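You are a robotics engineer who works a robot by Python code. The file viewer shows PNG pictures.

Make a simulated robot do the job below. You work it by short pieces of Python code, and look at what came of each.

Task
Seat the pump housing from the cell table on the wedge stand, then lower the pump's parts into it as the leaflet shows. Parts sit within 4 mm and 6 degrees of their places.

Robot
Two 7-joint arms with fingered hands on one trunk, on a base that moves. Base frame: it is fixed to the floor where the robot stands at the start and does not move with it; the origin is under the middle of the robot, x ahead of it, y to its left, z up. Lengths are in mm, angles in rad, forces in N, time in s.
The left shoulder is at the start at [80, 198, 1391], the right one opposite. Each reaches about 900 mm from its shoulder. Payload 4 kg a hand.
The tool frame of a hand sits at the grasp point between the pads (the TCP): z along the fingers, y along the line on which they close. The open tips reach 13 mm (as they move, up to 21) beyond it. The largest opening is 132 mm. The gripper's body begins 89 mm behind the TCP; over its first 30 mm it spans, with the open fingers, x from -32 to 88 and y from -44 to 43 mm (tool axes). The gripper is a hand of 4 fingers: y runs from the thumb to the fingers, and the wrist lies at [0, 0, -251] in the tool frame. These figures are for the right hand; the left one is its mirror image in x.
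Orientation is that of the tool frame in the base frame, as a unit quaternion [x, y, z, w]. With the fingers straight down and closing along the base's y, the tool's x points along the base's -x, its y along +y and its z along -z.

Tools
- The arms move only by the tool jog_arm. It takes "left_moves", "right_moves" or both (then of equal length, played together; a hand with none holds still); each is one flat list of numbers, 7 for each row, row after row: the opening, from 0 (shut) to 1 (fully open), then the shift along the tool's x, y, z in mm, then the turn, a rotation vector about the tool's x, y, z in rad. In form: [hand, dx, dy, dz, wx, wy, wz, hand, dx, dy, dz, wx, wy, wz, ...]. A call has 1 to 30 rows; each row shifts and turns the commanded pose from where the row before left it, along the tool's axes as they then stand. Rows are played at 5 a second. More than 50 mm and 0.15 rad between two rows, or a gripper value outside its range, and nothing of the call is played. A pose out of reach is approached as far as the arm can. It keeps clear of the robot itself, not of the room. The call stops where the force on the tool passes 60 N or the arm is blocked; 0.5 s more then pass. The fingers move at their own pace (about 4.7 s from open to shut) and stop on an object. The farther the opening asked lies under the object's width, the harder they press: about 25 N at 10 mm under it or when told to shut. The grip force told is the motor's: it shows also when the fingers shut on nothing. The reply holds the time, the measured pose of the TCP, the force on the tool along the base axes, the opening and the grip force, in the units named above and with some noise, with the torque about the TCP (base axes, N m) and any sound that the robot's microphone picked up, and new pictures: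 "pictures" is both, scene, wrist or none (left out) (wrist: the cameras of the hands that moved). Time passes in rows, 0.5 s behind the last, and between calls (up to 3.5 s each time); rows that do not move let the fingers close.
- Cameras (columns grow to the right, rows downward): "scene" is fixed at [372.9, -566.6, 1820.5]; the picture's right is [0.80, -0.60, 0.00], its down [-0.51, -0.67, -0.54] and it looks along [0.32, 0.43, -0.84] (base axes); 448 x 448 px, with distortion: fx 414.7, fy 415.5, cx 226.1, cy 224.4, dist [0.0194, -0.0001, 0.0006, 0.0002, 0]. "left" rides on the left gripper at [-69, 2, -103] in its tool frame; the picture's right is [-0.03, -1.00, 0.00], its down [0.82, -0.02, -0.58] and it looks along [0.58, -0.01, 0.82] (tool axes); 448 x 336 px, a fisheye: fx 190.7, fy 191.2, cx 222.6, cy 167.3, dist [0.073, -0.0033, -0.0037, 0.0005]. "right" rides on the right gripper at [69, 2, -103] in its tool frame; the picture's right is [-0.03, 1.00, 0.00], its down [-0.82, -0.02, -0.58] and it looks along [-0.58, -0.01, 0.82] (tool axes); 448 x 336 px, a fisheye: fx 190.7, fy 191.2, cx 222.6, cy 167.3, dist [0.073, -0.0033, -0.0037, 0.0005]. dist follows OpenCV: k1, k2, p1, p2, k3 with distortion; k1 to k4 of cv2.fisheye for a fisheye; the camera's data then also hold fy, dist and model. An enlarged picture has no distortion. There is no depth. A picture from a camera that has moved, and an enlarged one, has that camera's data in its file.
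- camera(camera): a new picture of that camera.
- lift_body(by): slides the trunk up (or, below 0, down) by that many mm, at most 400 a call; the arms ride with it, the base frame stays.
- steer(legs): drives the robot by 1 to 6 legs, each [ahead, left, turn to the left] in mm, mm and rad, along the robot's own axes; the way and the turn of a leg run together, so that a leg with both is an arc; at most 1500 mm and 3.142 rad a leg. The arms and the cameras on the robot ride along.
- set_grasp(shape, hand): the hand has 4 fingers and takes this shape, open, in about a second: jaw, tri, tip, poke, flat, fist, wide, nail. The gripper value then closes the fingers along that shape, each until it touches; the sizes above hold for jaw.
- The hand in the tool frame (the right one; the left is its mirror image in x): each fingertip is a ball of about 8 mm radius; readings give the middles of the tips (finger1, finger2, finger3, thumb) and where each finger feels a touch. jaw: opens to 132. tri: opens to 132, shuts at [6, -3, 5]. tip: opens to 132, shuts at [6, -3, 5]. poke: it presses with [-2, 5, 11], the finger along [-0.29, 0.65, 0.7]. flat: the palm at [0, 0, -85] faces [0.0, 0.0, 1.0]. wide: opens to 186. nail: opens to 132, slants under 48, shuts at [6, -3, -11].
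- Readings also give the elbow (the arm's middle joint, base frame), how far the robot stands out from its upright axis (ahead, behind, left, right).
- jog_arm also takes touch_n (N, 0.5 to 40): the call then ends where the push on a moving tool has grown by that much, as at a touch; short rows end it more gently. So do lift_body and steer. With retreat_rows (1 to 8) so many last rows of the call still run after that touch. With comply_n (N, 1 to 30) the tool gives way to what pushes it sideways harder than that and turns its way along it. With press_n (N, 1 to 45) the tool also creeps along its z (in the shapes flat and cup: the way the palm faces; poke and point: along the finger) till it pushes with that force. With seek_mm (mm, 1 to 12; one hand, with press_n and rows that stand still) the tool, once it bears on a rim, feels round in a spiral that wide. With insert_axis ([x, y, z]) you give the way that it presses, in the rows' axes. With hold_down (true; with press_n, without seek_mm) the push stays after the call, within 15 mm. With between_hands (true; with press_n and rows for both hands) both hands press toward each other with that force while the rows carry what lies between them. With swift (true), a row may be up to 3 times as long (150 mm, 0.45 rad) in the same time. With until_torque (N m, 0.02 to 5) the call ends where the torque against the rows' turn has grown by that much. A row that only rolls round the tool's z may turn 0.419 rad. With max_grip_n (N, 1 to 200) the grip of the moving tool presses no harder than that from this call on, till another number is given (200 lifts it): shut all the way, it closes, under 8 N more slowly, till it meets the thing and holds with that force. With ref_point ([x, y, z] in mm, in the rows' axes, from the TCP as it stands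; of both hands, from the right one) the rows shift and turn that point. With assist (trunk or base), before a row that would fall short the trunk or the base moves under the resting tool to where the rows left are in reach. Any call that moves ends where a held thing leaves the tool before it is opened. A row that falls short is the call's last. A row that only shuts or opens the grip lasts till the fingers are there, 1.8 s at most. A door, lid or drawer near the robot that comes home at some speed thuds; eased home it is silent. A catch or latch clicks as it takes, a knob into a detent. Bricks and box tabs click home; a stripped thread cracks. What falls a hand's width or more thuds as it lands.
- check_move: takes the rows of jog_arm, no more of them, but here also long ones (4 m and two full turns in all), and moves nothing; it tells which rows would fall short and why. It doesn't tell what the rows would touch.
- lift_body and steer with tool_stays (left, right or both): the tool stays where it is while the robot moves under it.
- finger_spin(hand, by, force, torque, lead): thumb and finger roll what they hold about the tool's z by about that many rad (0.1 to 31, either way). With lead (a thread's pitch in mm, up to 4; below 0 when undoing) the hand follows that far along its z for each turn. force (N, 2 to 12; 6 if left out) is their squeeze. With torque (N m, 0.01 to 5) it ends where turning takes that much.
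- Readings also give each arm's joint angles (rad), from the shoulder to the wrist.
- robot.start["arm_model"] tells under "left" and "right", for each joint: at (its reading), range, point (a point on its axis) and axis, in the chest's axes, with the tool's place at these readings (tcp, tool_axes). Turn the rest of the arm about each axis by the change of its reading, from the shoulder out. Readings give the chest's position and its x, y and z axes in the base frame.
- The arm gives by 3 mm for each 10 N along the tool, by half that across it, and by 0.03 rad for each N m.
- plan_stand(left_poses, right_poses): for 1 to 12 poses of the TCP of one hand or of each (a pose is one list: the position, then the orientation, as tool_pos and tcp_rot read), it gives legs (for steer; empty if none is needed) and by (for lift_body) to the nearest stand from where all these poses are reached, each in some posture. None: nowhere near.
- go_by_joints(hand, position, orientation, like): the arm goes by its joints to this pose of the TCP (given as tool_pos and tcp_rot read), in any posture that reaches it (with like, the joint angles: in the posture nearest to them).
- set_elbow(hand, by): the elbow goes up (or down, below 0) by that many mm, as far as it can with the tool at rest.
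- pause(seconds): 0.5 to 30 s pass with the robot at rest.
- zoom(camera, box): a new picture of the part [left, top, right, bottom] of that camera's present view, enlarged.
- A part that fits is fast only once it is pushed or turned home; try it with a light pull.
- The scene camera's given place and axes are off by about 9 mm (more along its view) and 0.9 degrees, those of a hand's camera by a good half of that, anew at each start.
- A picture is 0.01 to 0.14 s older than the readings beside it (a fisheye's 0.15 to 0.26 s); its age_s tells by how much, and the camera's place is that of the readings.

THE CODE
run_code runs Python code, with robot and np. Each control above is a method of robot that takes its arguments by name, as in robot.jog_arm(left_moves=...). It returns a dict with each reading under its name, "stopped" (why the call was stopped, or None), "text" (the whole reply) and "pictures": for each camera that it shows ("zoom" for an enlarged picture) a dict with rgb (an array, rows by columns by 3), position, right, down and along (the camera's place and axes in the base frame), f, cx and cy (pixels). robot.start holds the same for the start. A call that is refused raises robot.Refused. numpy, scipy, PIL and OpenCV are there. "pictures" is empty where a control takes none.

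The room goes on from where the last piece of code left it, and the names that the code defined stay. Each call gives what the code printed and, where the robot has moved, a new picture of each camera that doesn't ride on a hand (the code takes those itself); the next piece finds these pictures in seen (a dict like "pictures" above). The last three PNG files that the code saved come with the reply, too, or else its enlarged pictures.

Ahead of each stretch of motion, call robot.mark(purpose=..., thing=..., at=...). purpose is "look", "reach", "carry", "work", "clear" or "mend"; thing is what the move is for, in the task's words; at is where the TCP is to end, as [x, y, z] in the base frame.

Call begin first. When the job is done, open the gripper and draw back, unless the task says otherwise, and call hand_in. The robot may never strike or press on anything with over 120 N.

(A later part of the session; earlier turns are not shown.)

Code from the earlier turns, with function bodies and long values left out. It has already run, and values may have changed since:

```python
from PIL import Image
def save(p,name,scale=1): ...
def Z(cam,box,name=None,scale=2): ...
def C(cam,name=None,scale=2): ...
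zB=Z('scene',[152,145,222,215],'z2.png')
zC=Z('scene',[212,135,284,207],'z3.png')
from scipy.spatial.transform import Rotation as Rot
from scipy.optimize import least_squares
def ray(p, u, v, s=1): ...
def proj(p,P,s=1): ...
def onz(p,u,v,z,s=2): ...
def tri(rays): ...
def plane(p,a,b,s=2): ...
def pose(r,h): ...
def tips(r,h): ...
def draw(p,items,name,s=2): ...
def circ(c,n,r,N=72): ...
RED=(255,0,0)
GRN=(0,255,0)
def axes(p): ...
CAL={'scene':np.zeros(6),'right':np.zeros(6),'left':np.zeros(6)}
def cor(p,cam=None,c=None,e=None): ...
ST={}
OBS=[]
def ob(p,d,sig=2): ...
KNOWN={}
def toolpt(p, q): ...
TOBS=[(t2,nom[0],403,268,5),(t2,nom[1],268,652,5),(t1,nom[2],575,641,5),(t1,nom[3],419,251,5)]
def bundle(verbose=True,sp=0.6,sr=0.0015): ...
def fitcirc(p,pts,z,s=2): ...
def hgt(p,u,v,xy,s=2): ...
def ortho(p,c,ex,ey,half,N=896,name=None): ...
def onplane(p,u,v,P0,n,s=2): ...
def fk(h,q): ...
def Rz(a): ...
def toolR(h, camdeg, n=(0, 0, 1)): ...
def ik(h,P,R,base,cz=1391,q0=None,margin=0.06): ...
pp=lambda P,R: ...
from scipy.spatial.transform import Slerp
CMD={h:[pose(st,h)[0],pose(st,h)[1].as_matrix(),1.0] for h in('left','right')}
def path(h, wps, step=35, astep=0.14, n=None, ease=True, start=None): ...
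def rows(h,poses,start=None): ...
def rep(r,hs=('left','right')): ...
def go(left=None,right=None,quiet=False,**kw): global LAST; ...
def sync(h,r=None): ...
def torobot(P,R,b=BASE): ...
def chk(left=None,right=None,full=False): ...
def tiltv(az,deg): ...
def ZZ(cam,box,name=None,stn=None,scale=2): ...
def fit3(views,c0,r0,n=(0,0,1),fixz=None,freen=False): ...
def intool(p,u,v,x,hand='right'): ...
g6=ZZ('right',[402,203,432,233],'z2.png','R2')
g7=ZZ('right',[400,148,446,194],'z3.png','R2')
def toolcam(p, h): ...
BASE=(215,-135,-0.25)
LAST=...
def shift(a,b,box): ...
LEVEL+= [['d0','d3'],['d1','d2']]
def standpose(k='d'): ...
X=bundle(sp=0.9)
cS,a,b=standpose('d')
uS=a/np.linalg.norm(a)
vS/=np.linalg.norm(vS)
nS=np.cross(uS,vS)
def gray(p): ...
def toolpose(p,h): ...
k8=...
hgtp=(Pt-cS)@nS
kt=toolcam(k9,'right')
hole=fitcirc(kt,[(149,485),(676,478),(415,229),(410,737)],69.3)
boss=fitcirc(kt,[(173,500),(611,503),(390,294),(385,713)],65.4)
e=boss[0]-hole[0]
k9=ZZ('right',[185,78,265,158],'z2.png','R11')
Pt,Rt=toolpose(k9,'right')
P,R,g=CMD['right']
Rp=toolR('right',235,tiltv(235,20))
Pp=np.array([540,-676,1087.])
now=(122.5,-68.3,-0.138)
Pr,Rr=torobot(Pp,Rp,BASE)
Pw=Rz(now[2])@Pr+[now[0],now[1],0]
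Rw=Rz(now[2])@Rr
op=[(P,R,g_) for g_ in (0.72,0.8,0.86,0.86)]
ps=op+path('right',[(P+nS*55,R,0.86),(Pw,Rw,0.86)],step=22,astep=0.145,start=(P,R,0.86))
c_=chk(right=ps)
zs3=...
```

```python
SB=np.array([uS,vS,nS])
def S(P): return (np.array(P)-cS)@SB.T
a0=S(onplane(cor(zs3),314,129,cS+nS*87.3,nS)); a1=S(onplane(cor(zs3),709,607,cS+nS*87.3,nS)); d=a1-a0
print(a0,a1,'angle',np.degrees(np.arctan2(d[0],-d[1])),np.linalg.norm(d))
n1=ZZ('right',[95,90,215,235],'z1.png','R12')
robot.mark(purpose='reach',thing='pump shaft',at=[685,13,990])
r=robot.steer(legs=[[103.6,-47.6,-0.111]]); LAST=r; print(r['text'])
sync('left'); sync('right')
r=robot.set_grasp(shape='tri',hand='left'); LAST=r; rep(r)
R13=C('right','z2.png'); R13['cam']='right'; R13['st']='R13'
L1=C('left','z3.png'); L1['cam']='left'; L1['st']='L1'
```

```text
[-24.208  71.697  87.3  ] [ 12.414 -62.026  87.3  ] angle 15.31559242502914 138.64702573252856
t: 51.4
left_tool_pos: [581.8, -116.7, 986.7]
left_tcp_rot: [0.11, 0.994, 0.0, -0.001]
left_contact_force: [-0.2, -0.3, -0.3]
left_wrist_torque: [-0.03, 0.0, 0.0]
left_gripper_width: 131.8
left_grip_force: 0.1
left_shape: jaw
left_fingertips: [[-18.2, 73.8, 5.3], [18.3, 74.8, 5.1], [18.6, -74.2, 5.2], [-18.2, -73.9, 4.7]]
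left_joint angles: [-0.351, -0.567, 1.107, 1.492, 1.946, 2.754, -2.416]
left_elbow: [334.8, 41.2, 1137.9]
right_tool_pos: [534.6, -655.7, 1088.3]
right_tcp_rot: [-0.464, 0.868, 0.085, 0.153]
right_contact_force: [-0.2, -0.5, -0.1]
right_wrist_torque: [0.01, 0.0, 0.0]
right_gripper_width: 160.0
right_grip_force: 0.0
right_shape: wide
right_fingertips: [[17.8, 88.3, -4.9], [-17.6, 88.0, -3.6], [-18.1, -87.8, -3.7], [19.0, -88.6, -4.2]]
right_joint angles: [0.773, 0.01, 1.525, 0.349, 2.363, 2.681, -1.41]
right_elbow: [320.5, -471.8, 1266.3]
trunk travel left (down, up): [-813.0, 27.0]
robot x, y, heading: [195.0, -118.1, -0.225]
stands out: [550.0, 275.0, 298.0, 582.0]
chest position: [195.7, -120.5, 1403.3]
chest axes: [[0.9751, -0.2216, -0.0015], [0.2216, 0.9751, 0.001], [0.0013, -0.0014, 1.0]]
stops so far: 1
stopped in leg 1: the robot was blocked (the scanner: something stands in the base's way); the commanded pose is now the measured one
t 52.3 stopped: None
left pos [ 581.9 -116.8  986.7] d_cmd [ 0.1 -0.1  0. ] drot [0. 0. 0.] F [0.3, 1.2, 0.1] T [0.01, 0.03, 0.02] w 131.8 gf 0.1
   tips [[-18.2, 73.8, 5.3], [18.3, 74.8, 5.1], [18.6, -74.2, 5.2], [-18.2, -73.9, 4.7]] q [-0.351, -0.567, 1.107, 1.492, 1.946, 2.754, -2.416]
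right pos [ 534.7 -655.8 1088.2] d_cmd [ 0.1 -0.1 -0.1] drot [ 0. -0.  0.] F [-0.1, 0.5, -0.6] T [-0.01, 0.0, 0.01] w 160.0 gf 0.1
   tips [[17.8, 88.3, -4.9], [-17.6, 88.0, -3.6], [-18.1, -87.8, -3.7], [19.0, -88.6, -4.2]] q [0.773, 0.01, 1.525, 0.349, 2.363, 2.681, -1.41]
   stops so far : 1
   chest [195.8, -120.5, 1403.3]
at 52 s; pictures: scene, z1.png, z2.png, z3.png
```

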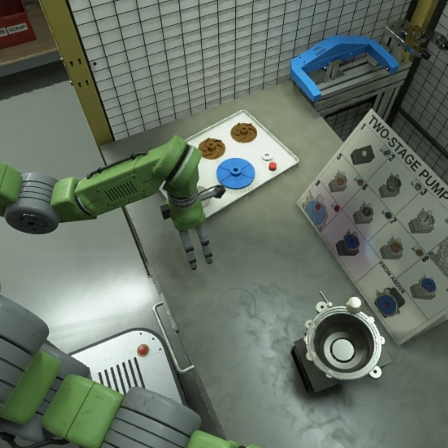

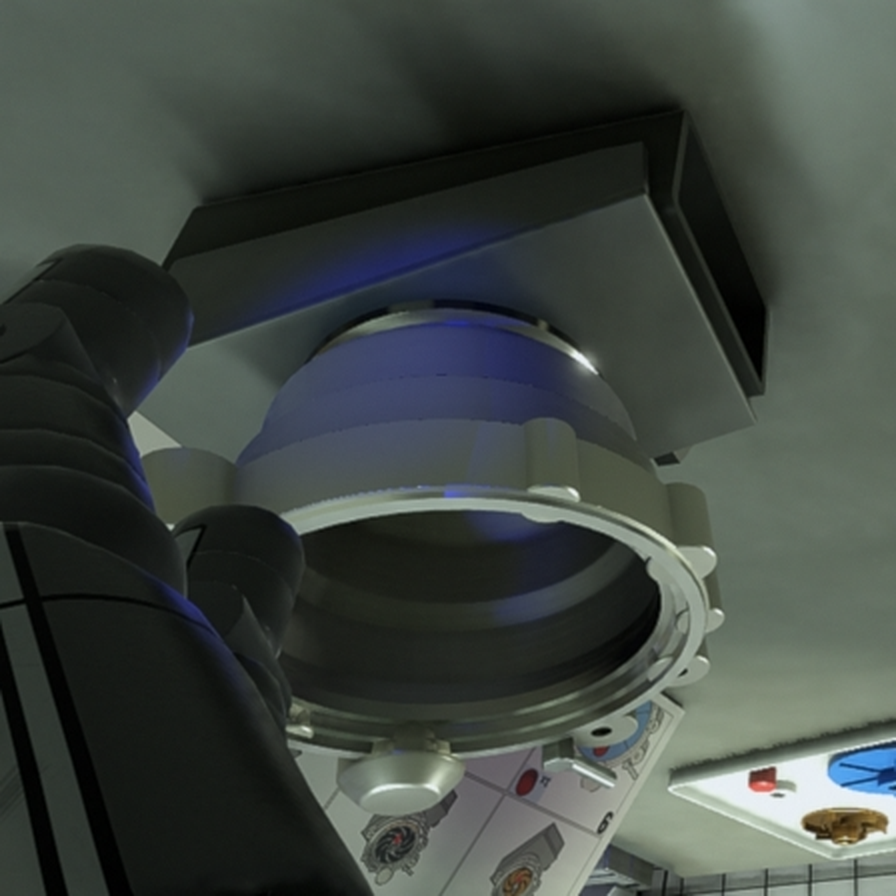

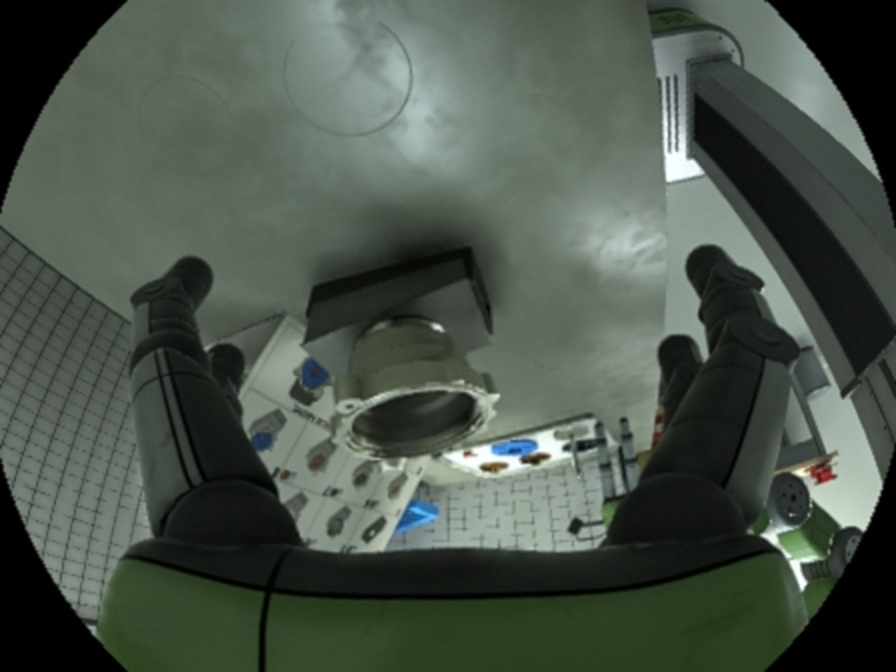

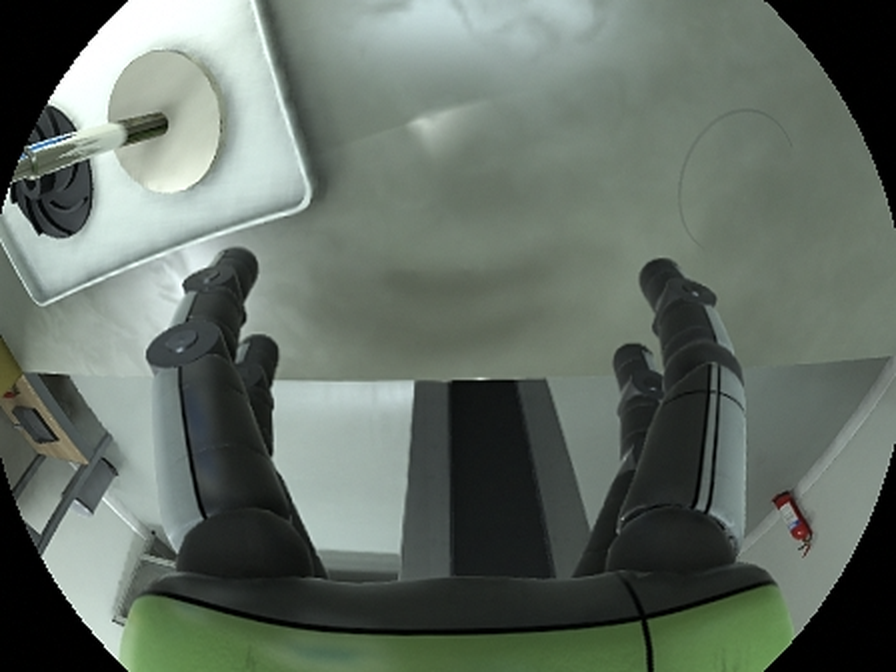

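```python
BASE=(195.7,-120.5,-0.2235)
Rs=toolR('left',20)
ps=path('left',[([620,-68,1028],toolR('left',2),0.4),([676,9,1035],Rs,0.4)],step=13)
ps=[(p,R,0.4) for p,R,_ in ps]
c_=chk(left=ps); print(len(ps),c_)
if c_.startswith('every'):
    r=go(left=ps)
    L2=C('left','z1.png'); L2['cam']='left'; L2['st']='L2'
    f7=ZZ('scene',[130,100,250,220],'z2.png')
    n2=ZZ('right',[255,205,325,275],'z3.png','R13')
```

```text
15 every row is in reach
t 56.3 stopped: None
left pos [ 676.7    8.8 1035.4] d_cmd [ 0.7 -0.2  0.4] drot [-1.  4. -3.] F [-0.4, -0.5, 1.0] T [-0.02, 0.01, 0.0] w 53.7 gf 0.0
   tips [[-18.1, 33.9, 5.2], [18.1, 34.1, 5.5], [18.1, -34.1, 4.1], [-18.1, -34.5, 4.2]] q [0.098, -0.476, 1.361, 1.176, 1.836, 2.873, -2.405]
   left joints allow a turn about the tool's z of : [0.873, -5.411]
   stops so far : 1
   chest [196.2, -120.1, 1403.3]
at 56 s; pictures: scene, z1.png, z2.png, z3.png
```

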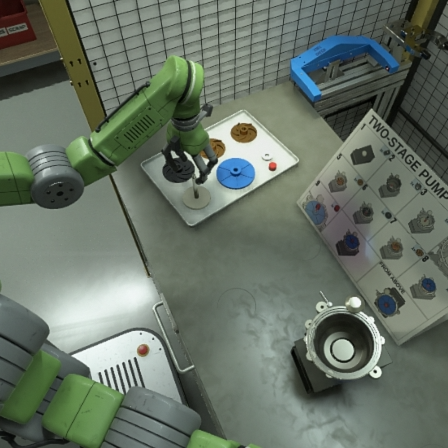

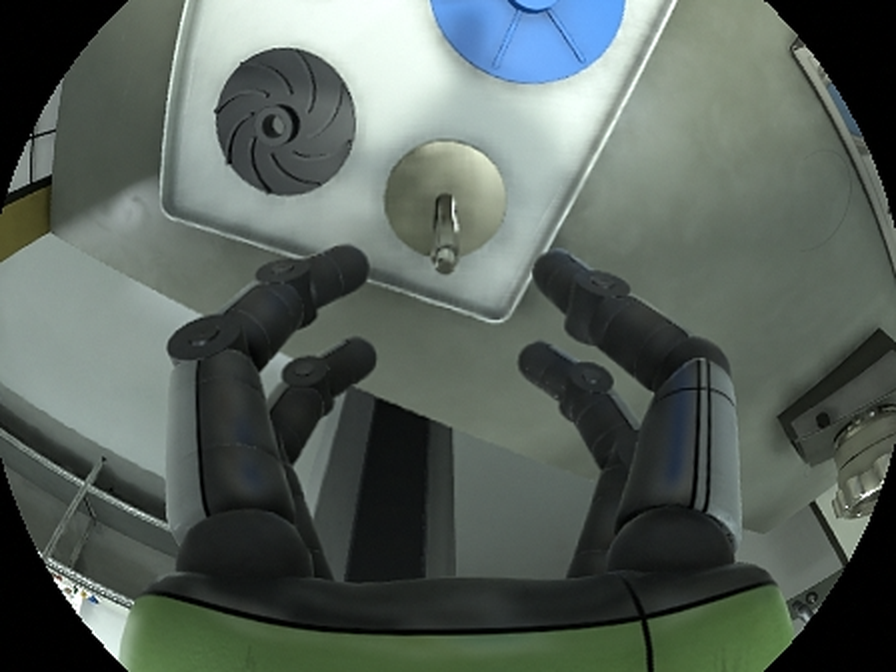

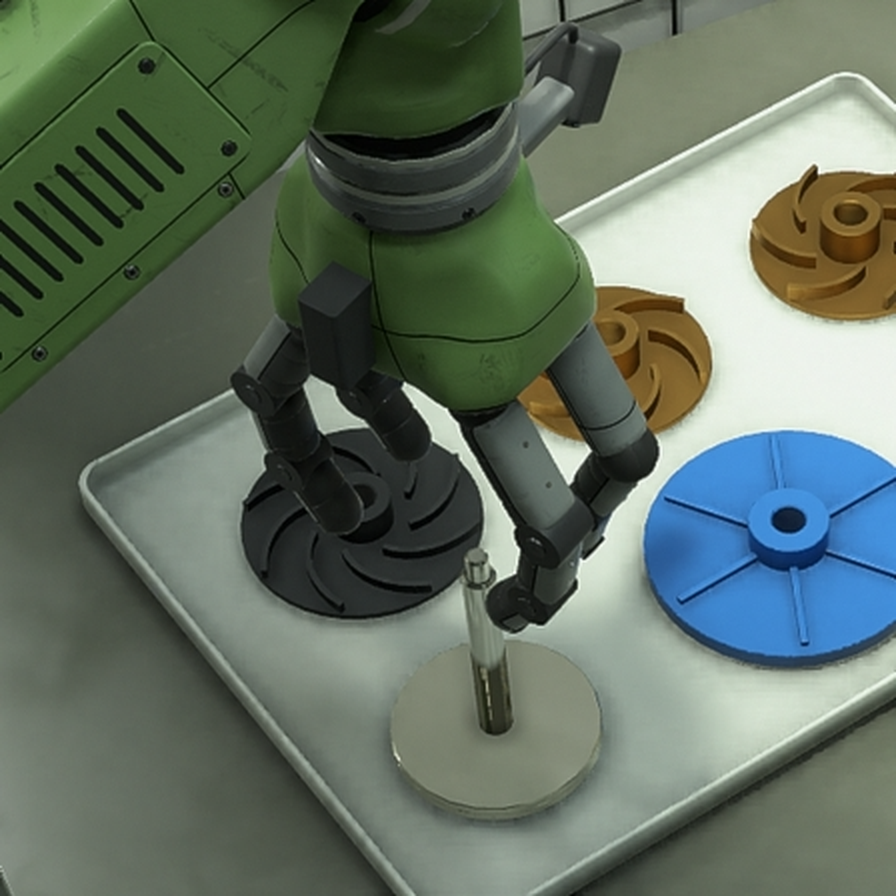

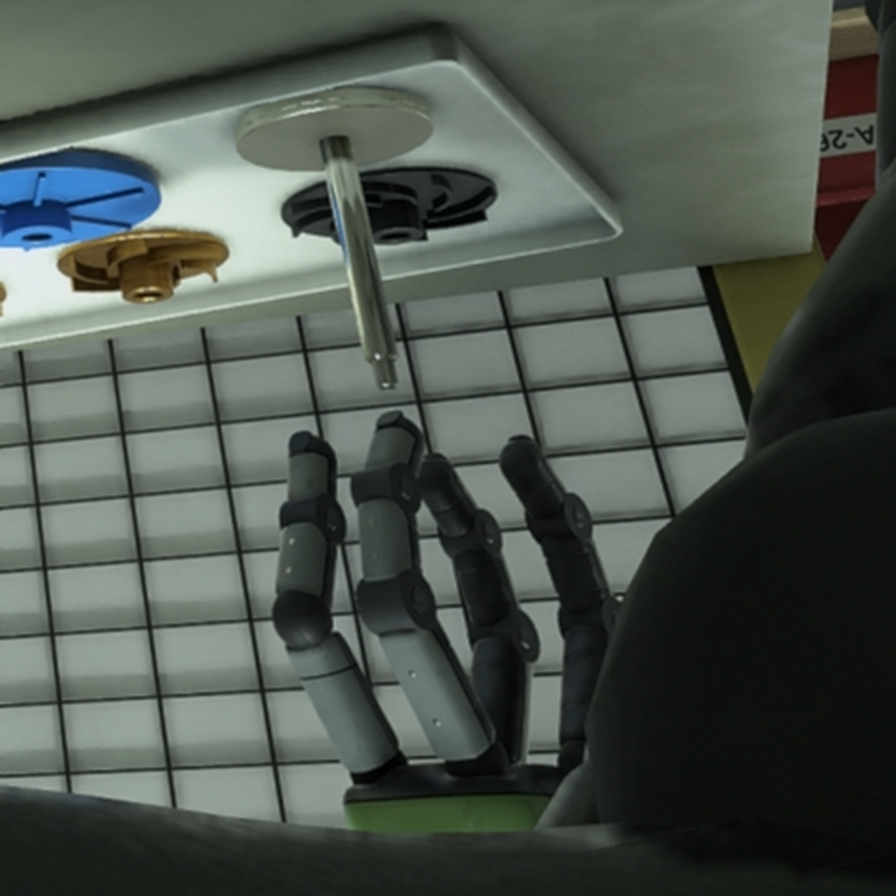

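```python
p1=ZZ('left',[160,85,290,215],None,'L2')
draw(cor(p1),[('ball',toolpose(p1,'left')[0]+toolpose(p1,'left')[1]@np.array(t),8,RED) for t in ([-18,34.2,5],[18,34.2,5],[18,-34.2,5],[-18,-34.2,5])]+[('pt',X['shaft'],GRN)],'z1.png')
p2=ZZ('left',[98,15,188,105],'z2.png','L2')
p3=ZZ('left',[210,0,320,70],'z3.png','L2')
print(proj(cor(p1),[toolpose(p1,'left')[0]+toolpose(p1,'left')[1]@np.array(t) for t in ([-18,34.2,5],[18,34.2,5],[18,-34.2,5],[-18,-34.2,5])],2), toolpose(p1,'left')[0])
```

```text
[[ 92.918 358.864]
 [134.028 641.676]
 [716.275 653.248]
 [774.641 375.223]] [ 678.033    7.996 1035.227]
at 56 s; pictures: z1.png, z2.png, z3.png
```

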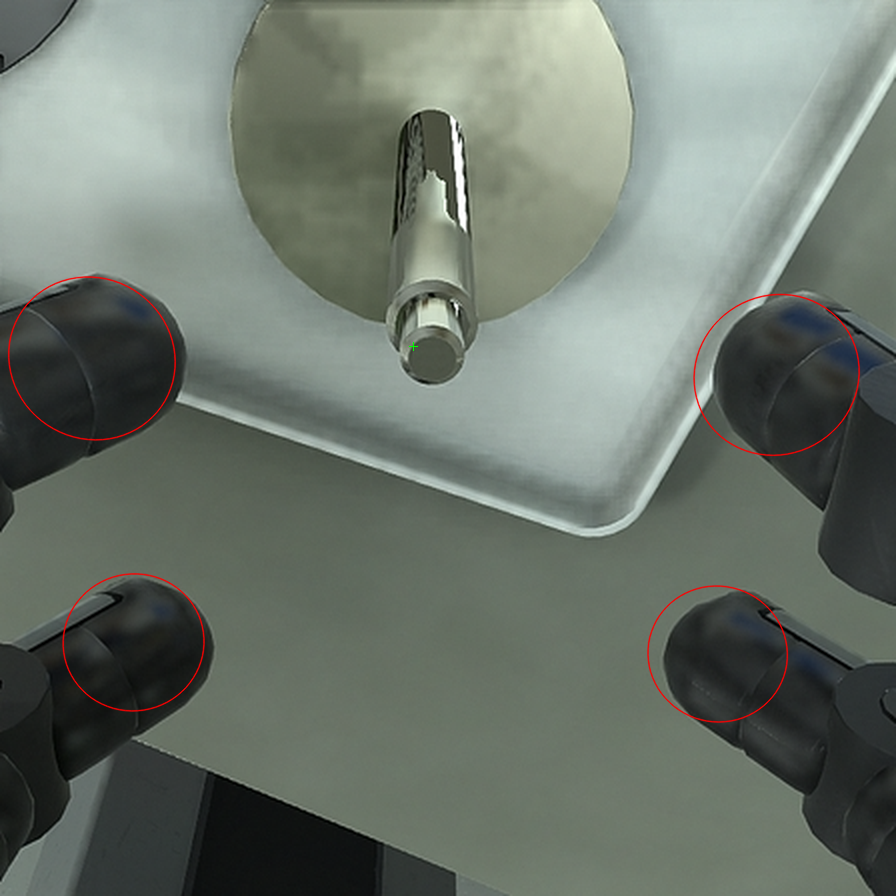

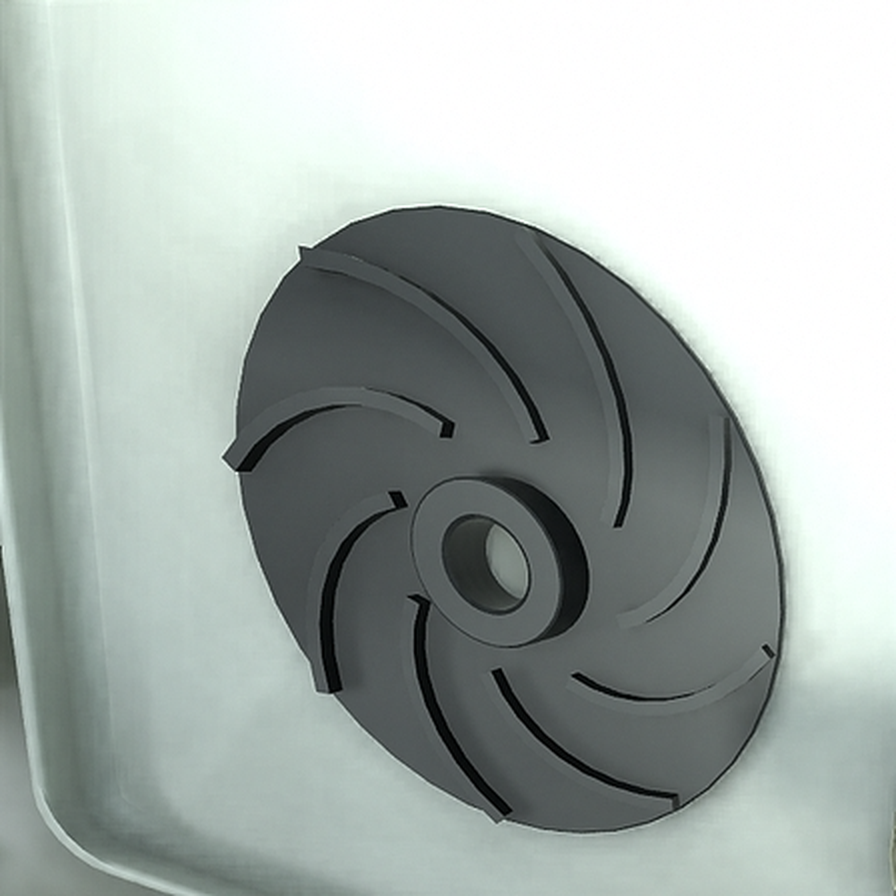

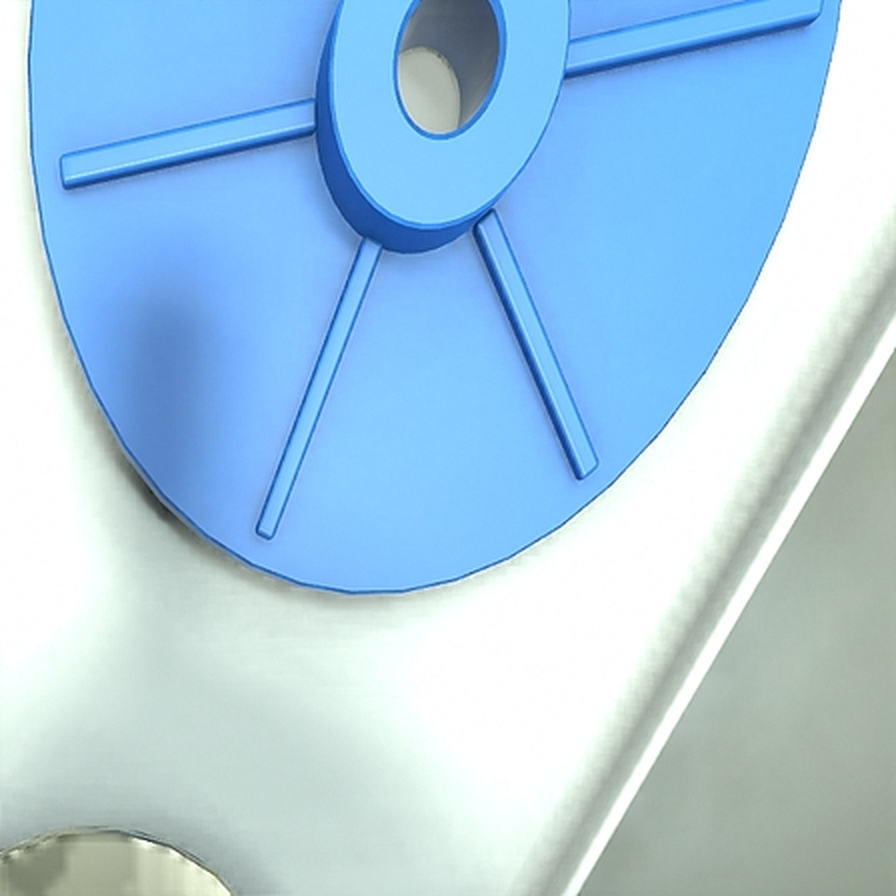

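```python
import inspect
ob(p1,dict(shaft=(433,357))); ob(p2,dict(black=(487,563))); ob(p3,dict(cover=(450,57),rib1=(587,468),rib2=(815,10),rib6=(264,534),rib5=(64,169)),3)
ob(zC,dict(cover=(294,431),rib6=(113,566),rib5=(91,396)))
ob(n2,dict(shaft=(388,387),black=(399,236),imp1=(147,298),cover=(38,239)),1.5)
ob(n1,dict(d3=(645,195),d0=(756,422),lug0s=(601,732))); ob(zs3,dict(lug0s=(314,129)))
ob(g7,dict(black=(450,521))); ob(g6,dict(shaft=(610,506)),3)
TOBS+=[(p1,np.array([-18,34.2,5]),104,356,4),(p1,np.array([18,34.2,5]),143,644,4),(p1,np.array([18,-34.2,5]),732,657,4),(p1,np.array([-18,-34.2,5]),795,372,4)]
def toolpt(p,q):
    P,Rt=toolpose(p,p['cam']); return P+np.array(q)@Rt.T
def bundle(verbose=True,sp=0.9,sr=0.0015):
    names=sorted({o[0] for o in OBS}); sts=sorted({o[1]['st'] for o in OBS if 'st' in o[1]})
    X0=[KNOWN[n][0] if n in KNOWN else tri([ray(cor(o[1]),o[2],o[3],2) for o in OBS if o[0]==n])[0] for n in names]
    x0=np.concatenate([CAL['scene'],CAL['right'],CAL['left'],np.zeros(6*len(sts)),np.ravel(X0)])
    pics={}
    for i,o in enumerate(OBS): pics.setdefault(id(o[1]),[]).append(i)
    def unpack(x):
        cal=dict(scene=x[:6],right=x[6:12],left=x[12:18]); E={s:x[18+6*i:24+6*i] for i,s in enumerate(sts)}
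        X=dict(zip(names,x[18+6*len(sts):].reshape(-1,3))); return cal,E,X
    def res(x,show=False):
        cal,E,X=unpack(x); out=[]
        for idx in pics.values():
            p=OBS[idx[0]][1]; q=cor(p,c=cal[p['cam']],e=E.get(p.get('st'),np.zeros(6)))
            d=proj(q,np.array([X[OBS[i][0]] for i in idx]),2)-np.array([OBS[i][2:4] for i in idx])
            out.append((d/np.array([OBS[i][4] for i in idx])[:,None]).ravel())
            if show:
                bad=[(OBS[i][0],dd.round(1).tolist()) for i,dd in zip(idx,d) if np.abs(dd).max()>1.8*OBS[i][4]]
                if bad: print(p['cam'],p.get('st'),bad)
        for p,qq,u,v,sg in TOBS:
            d=proj(cor(p,c=cal[p['cam']],e=np.zeros(6)),toolpt(p,qq),2)[0]-[u,v]; out.append(d/sg)
            if show: print('tip',d.round(1),end=' ')
        for n,(P,s) in KNOWN.items():
            if n in X: out.append((X[n]-P)/s)
        for L in LEVEL:
            zz=np.array([X[n][2] for n in L if n in X]); out.append((zz-zz.mean())/0.4)
        out.append(cal['scene']/np.array([6,6,10,.011,.011,.011]))
        for h in('right','left'): out.append(cal[h]/np.array([3,3,5,.006,.006,.006]))
        for s in sts: out.append(E[s]/np.array([sp]*3+[sr]*3))
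        return np.concatenate(out)
    sc=np.concatenate([np.tile([1,1,1,.002,.002,.002],3+len(sts)),np.ones(3*len(names))])
    s=least_squares(res,x0,x_scale=sc); cal,E,X=unpack(s.x)
    CAL.update(cal); ST.update(E)
    if verbose:
        res(s.x,True); cov=np.sqrt(np.diag(np.linalg.inv(s.jac.T@s.jac)))
        print('\ncost',s.cost,len(s.fun)-len(s.x))
        for i,k in enumerate(cal): print(k,cal[k][:3].round(1),(cal[k][3:]*1000).round(1),'+-',cov[6*i:6*i+3].round(1),(cov[6*i+3:6*i+6]*1000).round(1))
        for k in E: print(k,E[k][:3].round(1),(E[k][3:]*1000).round(1),end='; ')
        print()
    return X
LEVEL.append(['rib1','rib2','rib5','rib6'])
X=bundle()
for k in ('shaft','black','imp1','cover','rib1','cap','lug0s'): print(k,X[k].round(1))
cS,a,b=standpose('d'); uS=a/np.linalg.norm(a); vS=np.cross([0,0,1],uS); vS/=np.linalg.norm(vS); nS=np.cross(uS,vS); SB=np.array([uS,vS,nS]); print(nS,S(X['lug0s']))
print('vane tip top',tri([ray(cor(p2),222,459,2),ray(cor(g7),666,472,2)]),tri([ray(cor(p2),316,692,2),ray(cor(g7),749,328,2)]),'bottom',tri([ray(cor(p2),240,472,2),ray(cor(g7),634,455,2)]))
print('disc top',fit3([(p2,[(236,430),(440,206),(782,620),(585,831),(700,365)]),(g7,[(640,258),(708,310),(300,628),(150,650),(300,332)]),(zB,[(133,320),(549,315),(340,159),(340,482)])],[698,122,905],46))
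Pt,Rt=toolpose(p1,'left'); print('shaft in tool',Rt.T@(X['shaft']-Pt-ST['L2'][:3]))
```

```text
right R2 [('shaft', [1.2, 4.3])]
right R13 [('black', [-2.7, 0.5])]
tip [-1.8  3.2] tip [ 3.  -7.4] tip [-5.1 -4.1] tip [-1.4  7.4] tip [1.2 0.8] tip [ 1.1 -1.7] tip [-1.1 -2.5] tip [-1.8  2.4] 
cost 39.63693301597895 142
scene [ 0.7  7.8 12.9] [ -5.  -19.8  -8.7] +- [1.8 1.8 1.5] [2.  1.9 1.4]
right [-1.4  5.7 -2.6] [ 5.9 -0.5  2.5] +- [0.3 0.3 0.3] [1.8 1.5 1.4]
left [-2.  -0.1 -2.5] [ 0.7  5.9 -1.7] +- [0.5 0.4 0.6] [2.7 3.1 2.2]
L0 [ 0.2 -0.1  0.4] [-0.3  0.3  0. ]; L2 [0.3 0.1 0.6] [ 0.1 -0.2  0.4]; R0 [0.1 0.3 0.1] [ 0.1 -0.2  0.2]; R1 [ 0.9  0.3 -0.6] [0.6 0.3 0.7]; R12 [-0.9  0.  -0.5] [-0.2  0.6  0.5]; R13 [ 0.2  0.1 -0.1] [-0.5  0.4 -0.3]; R2 [-0.2  0.7  0.2] [-0.2 -0.7 -0.9]; R6 [-0.1  0.   0.5] [-0.1 -0.2 -0.3]; 
shaft [ 683.9   11.5 1004.2]
black [696.6 121.6 920. ]
imp1 [816.4 132.1 922.9]
cover [816.2  15.7 924.2]
rib1 [791.9 -26.9 913.4]
cap [910.9 -29.1 918.9]
lug0s [ 683.5 -435.1 1050.3]
len 160.37349997756235 102.49022198196224 slope 12.90535735439656 az -17.93908721131877 71.9348090957006 [ 684.748 -511.581  967.639]
[-0.212  0.069  0.975] [-5.678 72.352 86.068]
vane tip top (array([694.413, 165.359, 912.635]), [0.2, 0.2]) (array([663.561, 151.032, 912.603]), [0.1, 0.1]) bottom (array([693.149, 164.406, 909.014]), [0.6, 0.6])
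disc top (array([696.602, 121.587, 906.462,  45.501]), 0.43)
shaft in tool [-6.473  1.279 31.613]
at 56 s; pictures: none, as the robot has not moved
```

```python
P,R,g=CMD['left']
r=go(left=path('left',[(P+R@[11.5,1.3,46],R,0.22)],step=10))
p4=ZZ('left',[180,95,270,185],None,'L3'); Pt,Rt=toolpose(p4,'left'); print(Pt,'shaft in tool',Rt.T@(X['shaft']-Pt))
draw(toolcam(p4,'left'),[('line',np.array([[-18,0,-14.4],[-18,0,60]]),GRN),('pt',[-18,0,-14.4],GRN)]+[('ball',np.array(t),8,RED) for t in r['left_fingertips']],'z1.png')
f8=ZZ('scene',[165,145,235,215],'z2.png')
```

```text
t 58.0 stopped: None
left pos [665.8   7.8 990.6] d_cmd [1.1 1.5 1.6] drot [ 1.  6. -5.] F [0.0, 0.5, -0.4] T [0.0, 0.02, 0.02] w 28.4 gf 0.0
   tips [[-17.6, 20.7, 5.7], [18.6, 21.3, 5.1], [17.8, -20.8, 4.6], [-17.9, -22.3, 5.6]] q [0.086, -0.496, 1.21, 1.267, 2.059, 2.623, -2.171]
   left joints allow a turn about the tool's z of : [1.047, -5.236]
   stops so far : 1
   chest [195.8, -119.8, 1404.3]
[666.245   6.147 990.734] shaft in tool [-18.367  -0.846 -13.592]
at 58 s; pictures: scene, z1.png, z2.png
```

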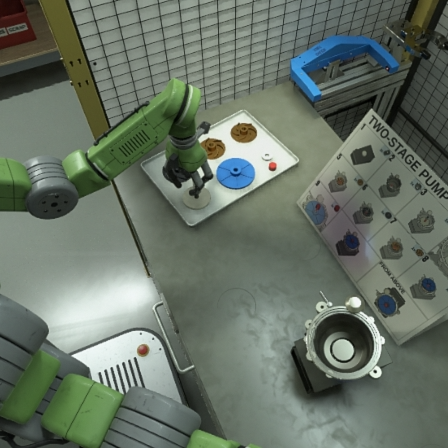

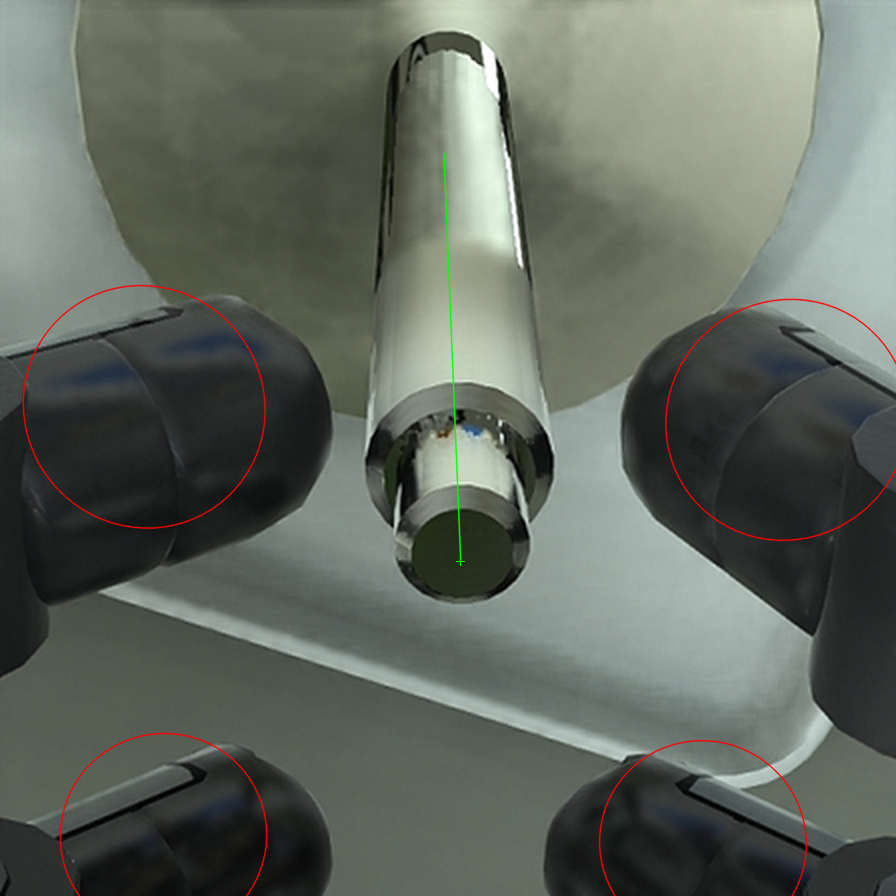

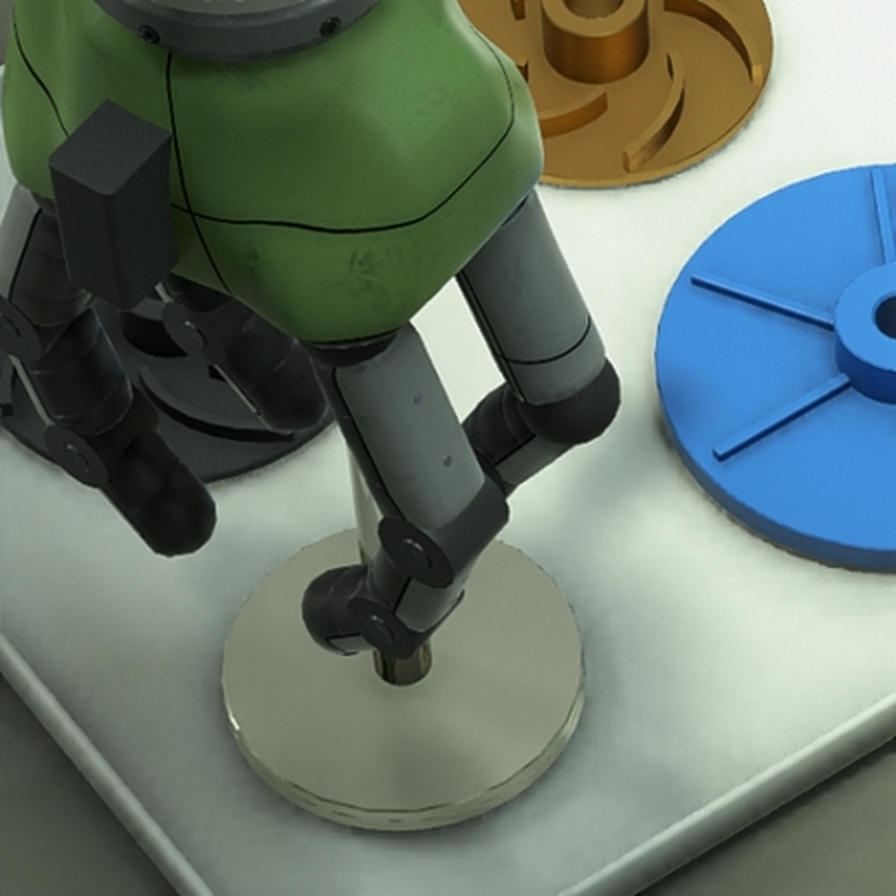

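```python
p4b=ZZ('left',[180,95,270,185],'z3.png','L3')
P,R,g=CMD['left']
r=go(left=[(P+R@[-0.4,0.5,0],R,0.1),(P+R@[-0.4,0.5,0],R,0.0),(P+R@[-0.4,0.5,0],R,0.0)])
p5=ZZ('left',[180,95,270,185],None,'L4'); Pt,Rt=toolpose(p5,'left'); print(Pt)
draw(toolcam(p5,'left'),[('line',np.array([[-18,0,-14.4],[-18,0,60]]),GRN),('pt',[-18,0,-14.4],GRN)]+[('ball',np.array(t),8,RED) for t in r['left_fingertips']],'z1.png')
f8=ZZ('scene',[165,145,235,215],'z2.png')
print('rim',fit3([(zs3,[(198,395),(762,400),(465,122),(495,671)]),(n1,[(450,487),(709,610),(400,757)])],cS+nS*88,65,nS))
hr=fit3([(zs3,[(198,395),(762,400),(465,122),(495,671)]),(n1,[(450,487),(709,610),(400,757)])],cS+nS*88,65,nS)[0]; print(S(hr[:3]))
print([S(onplane(cor(zs3),u,v,cS+nS*w,nS)) for u,v,w in [(468.5,450,8),(470,447,12.4)]])
```

```text
t 60.3 stopped: None
left pos [665.2   6.5 988.5] d_cmd [ 0.2 -0.4 -0.5] drot [-1.  6. -5.] F [0.0, -0.2, -0.5] T [-0.03, 0.01, 0.02] w 5.6 gf 11.4
   tips [[-18.1, 10.0, 4.5], [17.5, 4.4, 3.2], [18.0, -5.5, 3.6], [-18.1, -11.4, 4.8]] q [0.087, -0.494, 1.21, 1.265, 2.059, 2.623, -2.173]
   left_mean force : [-0.27, -0.1, -0.06]
   left_touch : [[-18.9, 4.9, 4.3], None, None, [-18.9, -7.0, 5.0]]
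   right_mean force : [-0.09, 0.2, -0.02]
   left joints allow a turn about the tool's z of : [1.047, -5.236]
   stops so far : 1
   chest [195.9, -119.8, 1404.2]
[668.575   7.292 989.527]
rim (array([ 668.573, -506.165, 1052.409,   65.631]), 0.3)
[ 2.307  0.17  86.438]
[array([-15.437,   1.715,   8.   ]), array([-15.138,   1.502,  12.4  ])]
at 60 s; pictures: scene, z3.png, z1.png, z2.png
```

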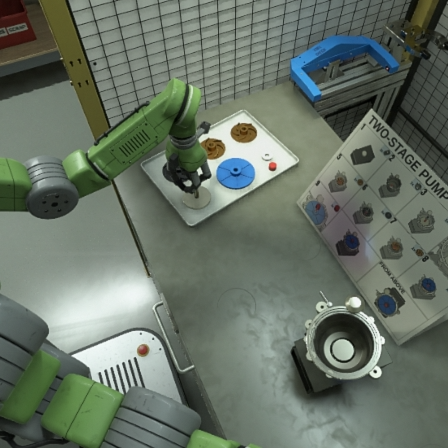

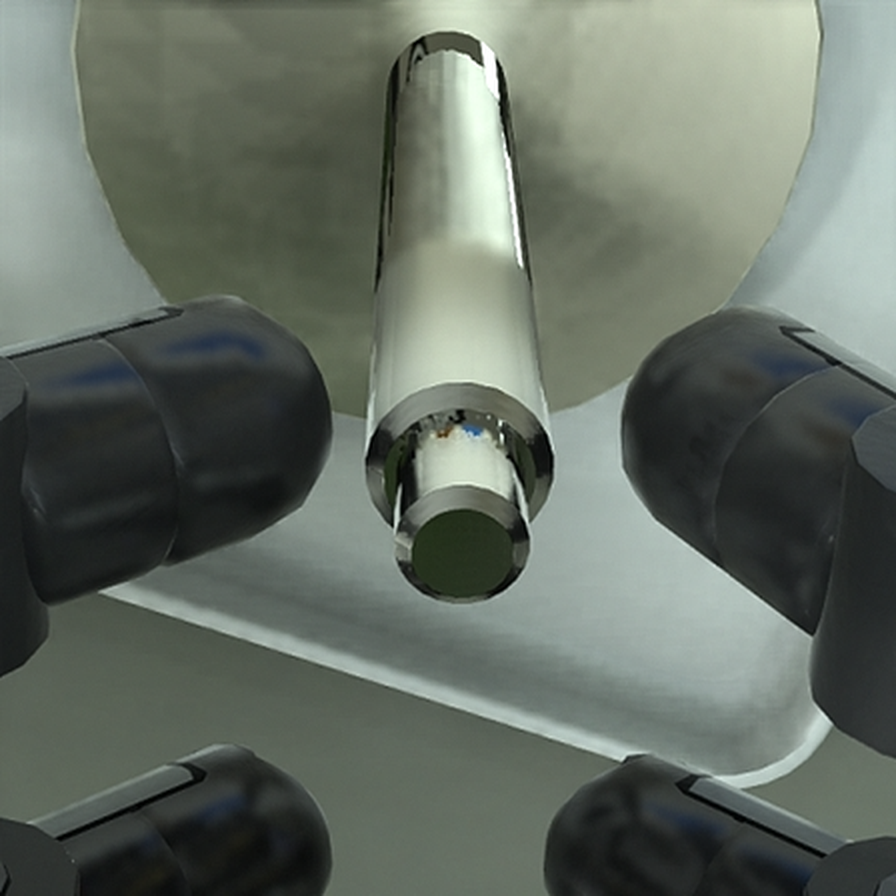

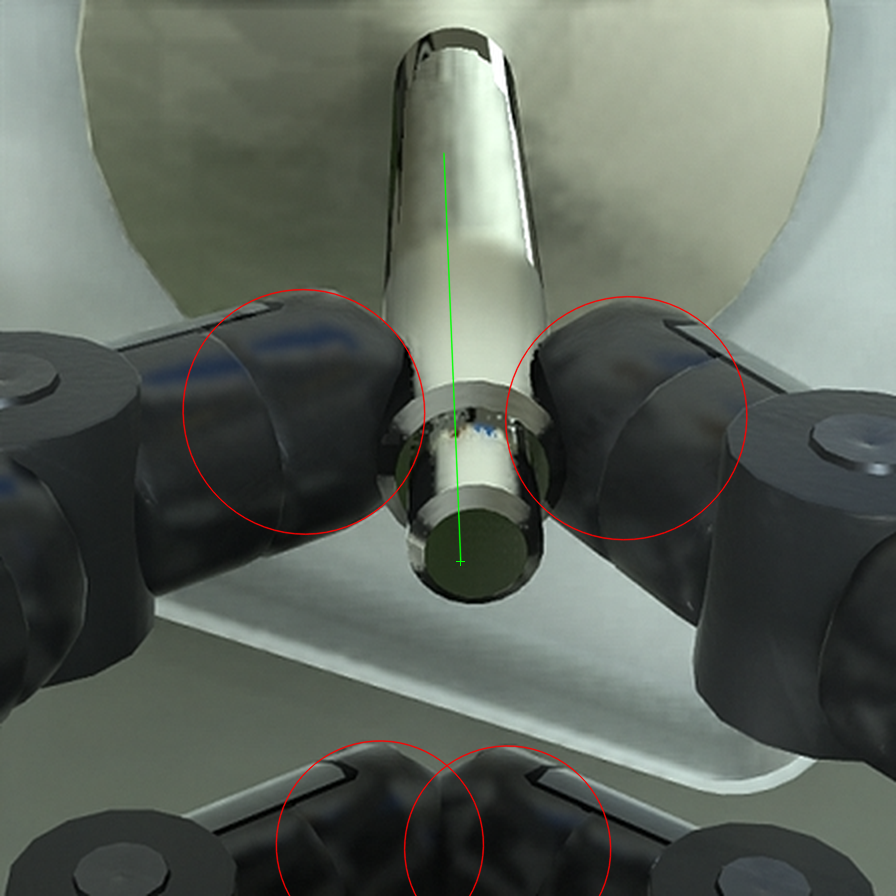

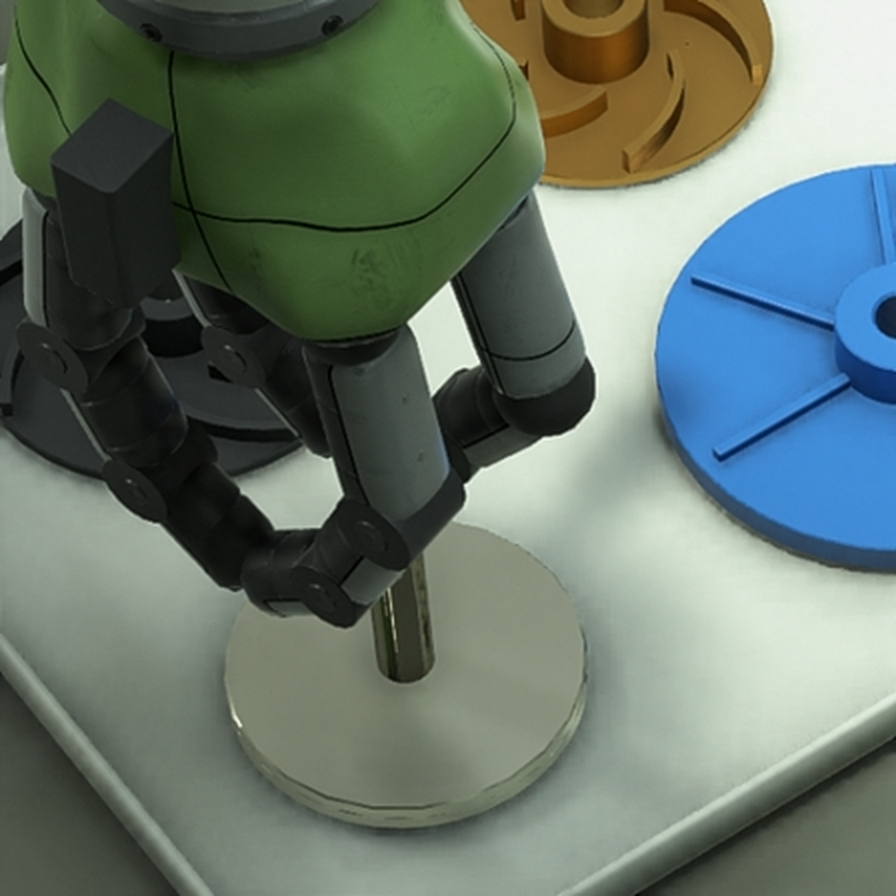

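```python
print([S(onplane(zs3,u,v,cS+nS*w,nS)) for u,v,w in [(468.5,450,8),(470,447,12.4)]])
a0=S(onplane(zs3,314,129,cS+nS*86,nS)); a1=S(onplane(zs3,709,607,cS+nS*86,nS)); d=a1-a0; print('angle',np.degrees(np.arctan2(d[0],-d[1])),np.linalg.norm(d))
cH=cS+uS*1.5
RI=toolR('left',-18,nS); off=np.array([-18.5,-1,86.5])
P,R,g=CMD['left']; sl=Slerp([0,1],Rot.from_matrix([R,RI]))
at=lambda w: cH+nS*w-RI@off
ps=path('left',[(P+[0,-2,28],R,g),(P+[5,-110,70],sl(0.25).as_matrix(),g),(at(124)+[6,110,0],sl(0.85).as_matrix(),g),(at(118)+[0,12,0],RI,g),(at(100),RI,g)],step=24)
ps=[(P+[0,0,4],R,g)]+ps
c_=chk(left=ps); print(len(ps),c_); print(chk(left=ps[::2]+[(at(100),RI,g),(at(50),RI,g),(at(10),RI,g)],full=True))
```

```text
[array([2.61 , 0.085, 8.   ]), array([ 2.86 , -0.108, 12.4  ])]
angle 14.413977952395209 141.48599170437797
26 every row is in reach
every row is in reach
left fingertips at the last pose, as now bent (base frame): [[669.0, -494.0, 1058.0], [634.0, -488.0, 1051.0], [631.0, -497.0, 1051.0], [662.0, -515.0, 1058.0]]
at 60 s; pictures: scene
```

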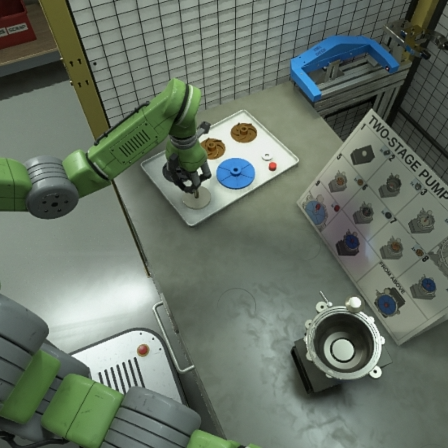

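```python
cH=cS+uS*2.5
ps=[(P+[0,0,4],R,g)]+path('left',[(P+[0,-2,28],R,g),(P+[5,-110,70],sl(0.25).as_matrix(),g),(at(124)+[6,110,0],sl(0.85).as_matrix(),g),(at(118)+[0,12,0],RI,g),(at(100),RI,g)],step=24)
robot.mark(purpose='carry',thing='pump shaft',at=list(map(float,at(12))))
r=go(left=ps)
p6=ZZ('left',[130,25,320,215],'z1.png','L5'); Pt,Rt=toolpose(p6,'left'); print(Pt)
n3=ZZ('right',[155,170,265,280],None,'R14')
def flip(p,name,s=2): Image.fromarray(np.asarray(p['rgb']).astype(np.uint8)[::-1,::-1]).resize((448*s,448*s),Image.LANCZOS).save(name)
draw(cor(n3),[('line',np.array([cH+nS*w for w in (80,210)]),GRN),('line',circ(cH+nS*87,nS,65),RED)],'z2.png')
```

```text
t 66.1 stopped: None
left pos [ 630.1 -493.2 1146.1] d_cmd [-0.5 -0.2  0.2] drot [ 3. -1. -5.] F [0.1, 0.2, -2.7] T [0.07, 0.1, -0.02] w 5.7 gf 25.2
   tips [[-18.1, 10.0, 4.5], [17.5, 4.4, 3.2], [18.0, -5.5, 3.6], [-18.0, -11.6, 5.1]] q [-0.894, 0.831, 0.574, 0.588, 2.122, 2.316, -1.679]
   left_touch : [[-19.1, 5.3, 4.9], None, None, [-19.6, -6.9, 4.0]]
   left joints allow a turn about the tool's z of : [1.396, -4.887]
   stops so far : 1
   chest [196.9, -122.5, 1407.3]
[ 631.824 -494.705 1148.482]
at 66 s; pictures: scene, z1.png, z2.png
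```

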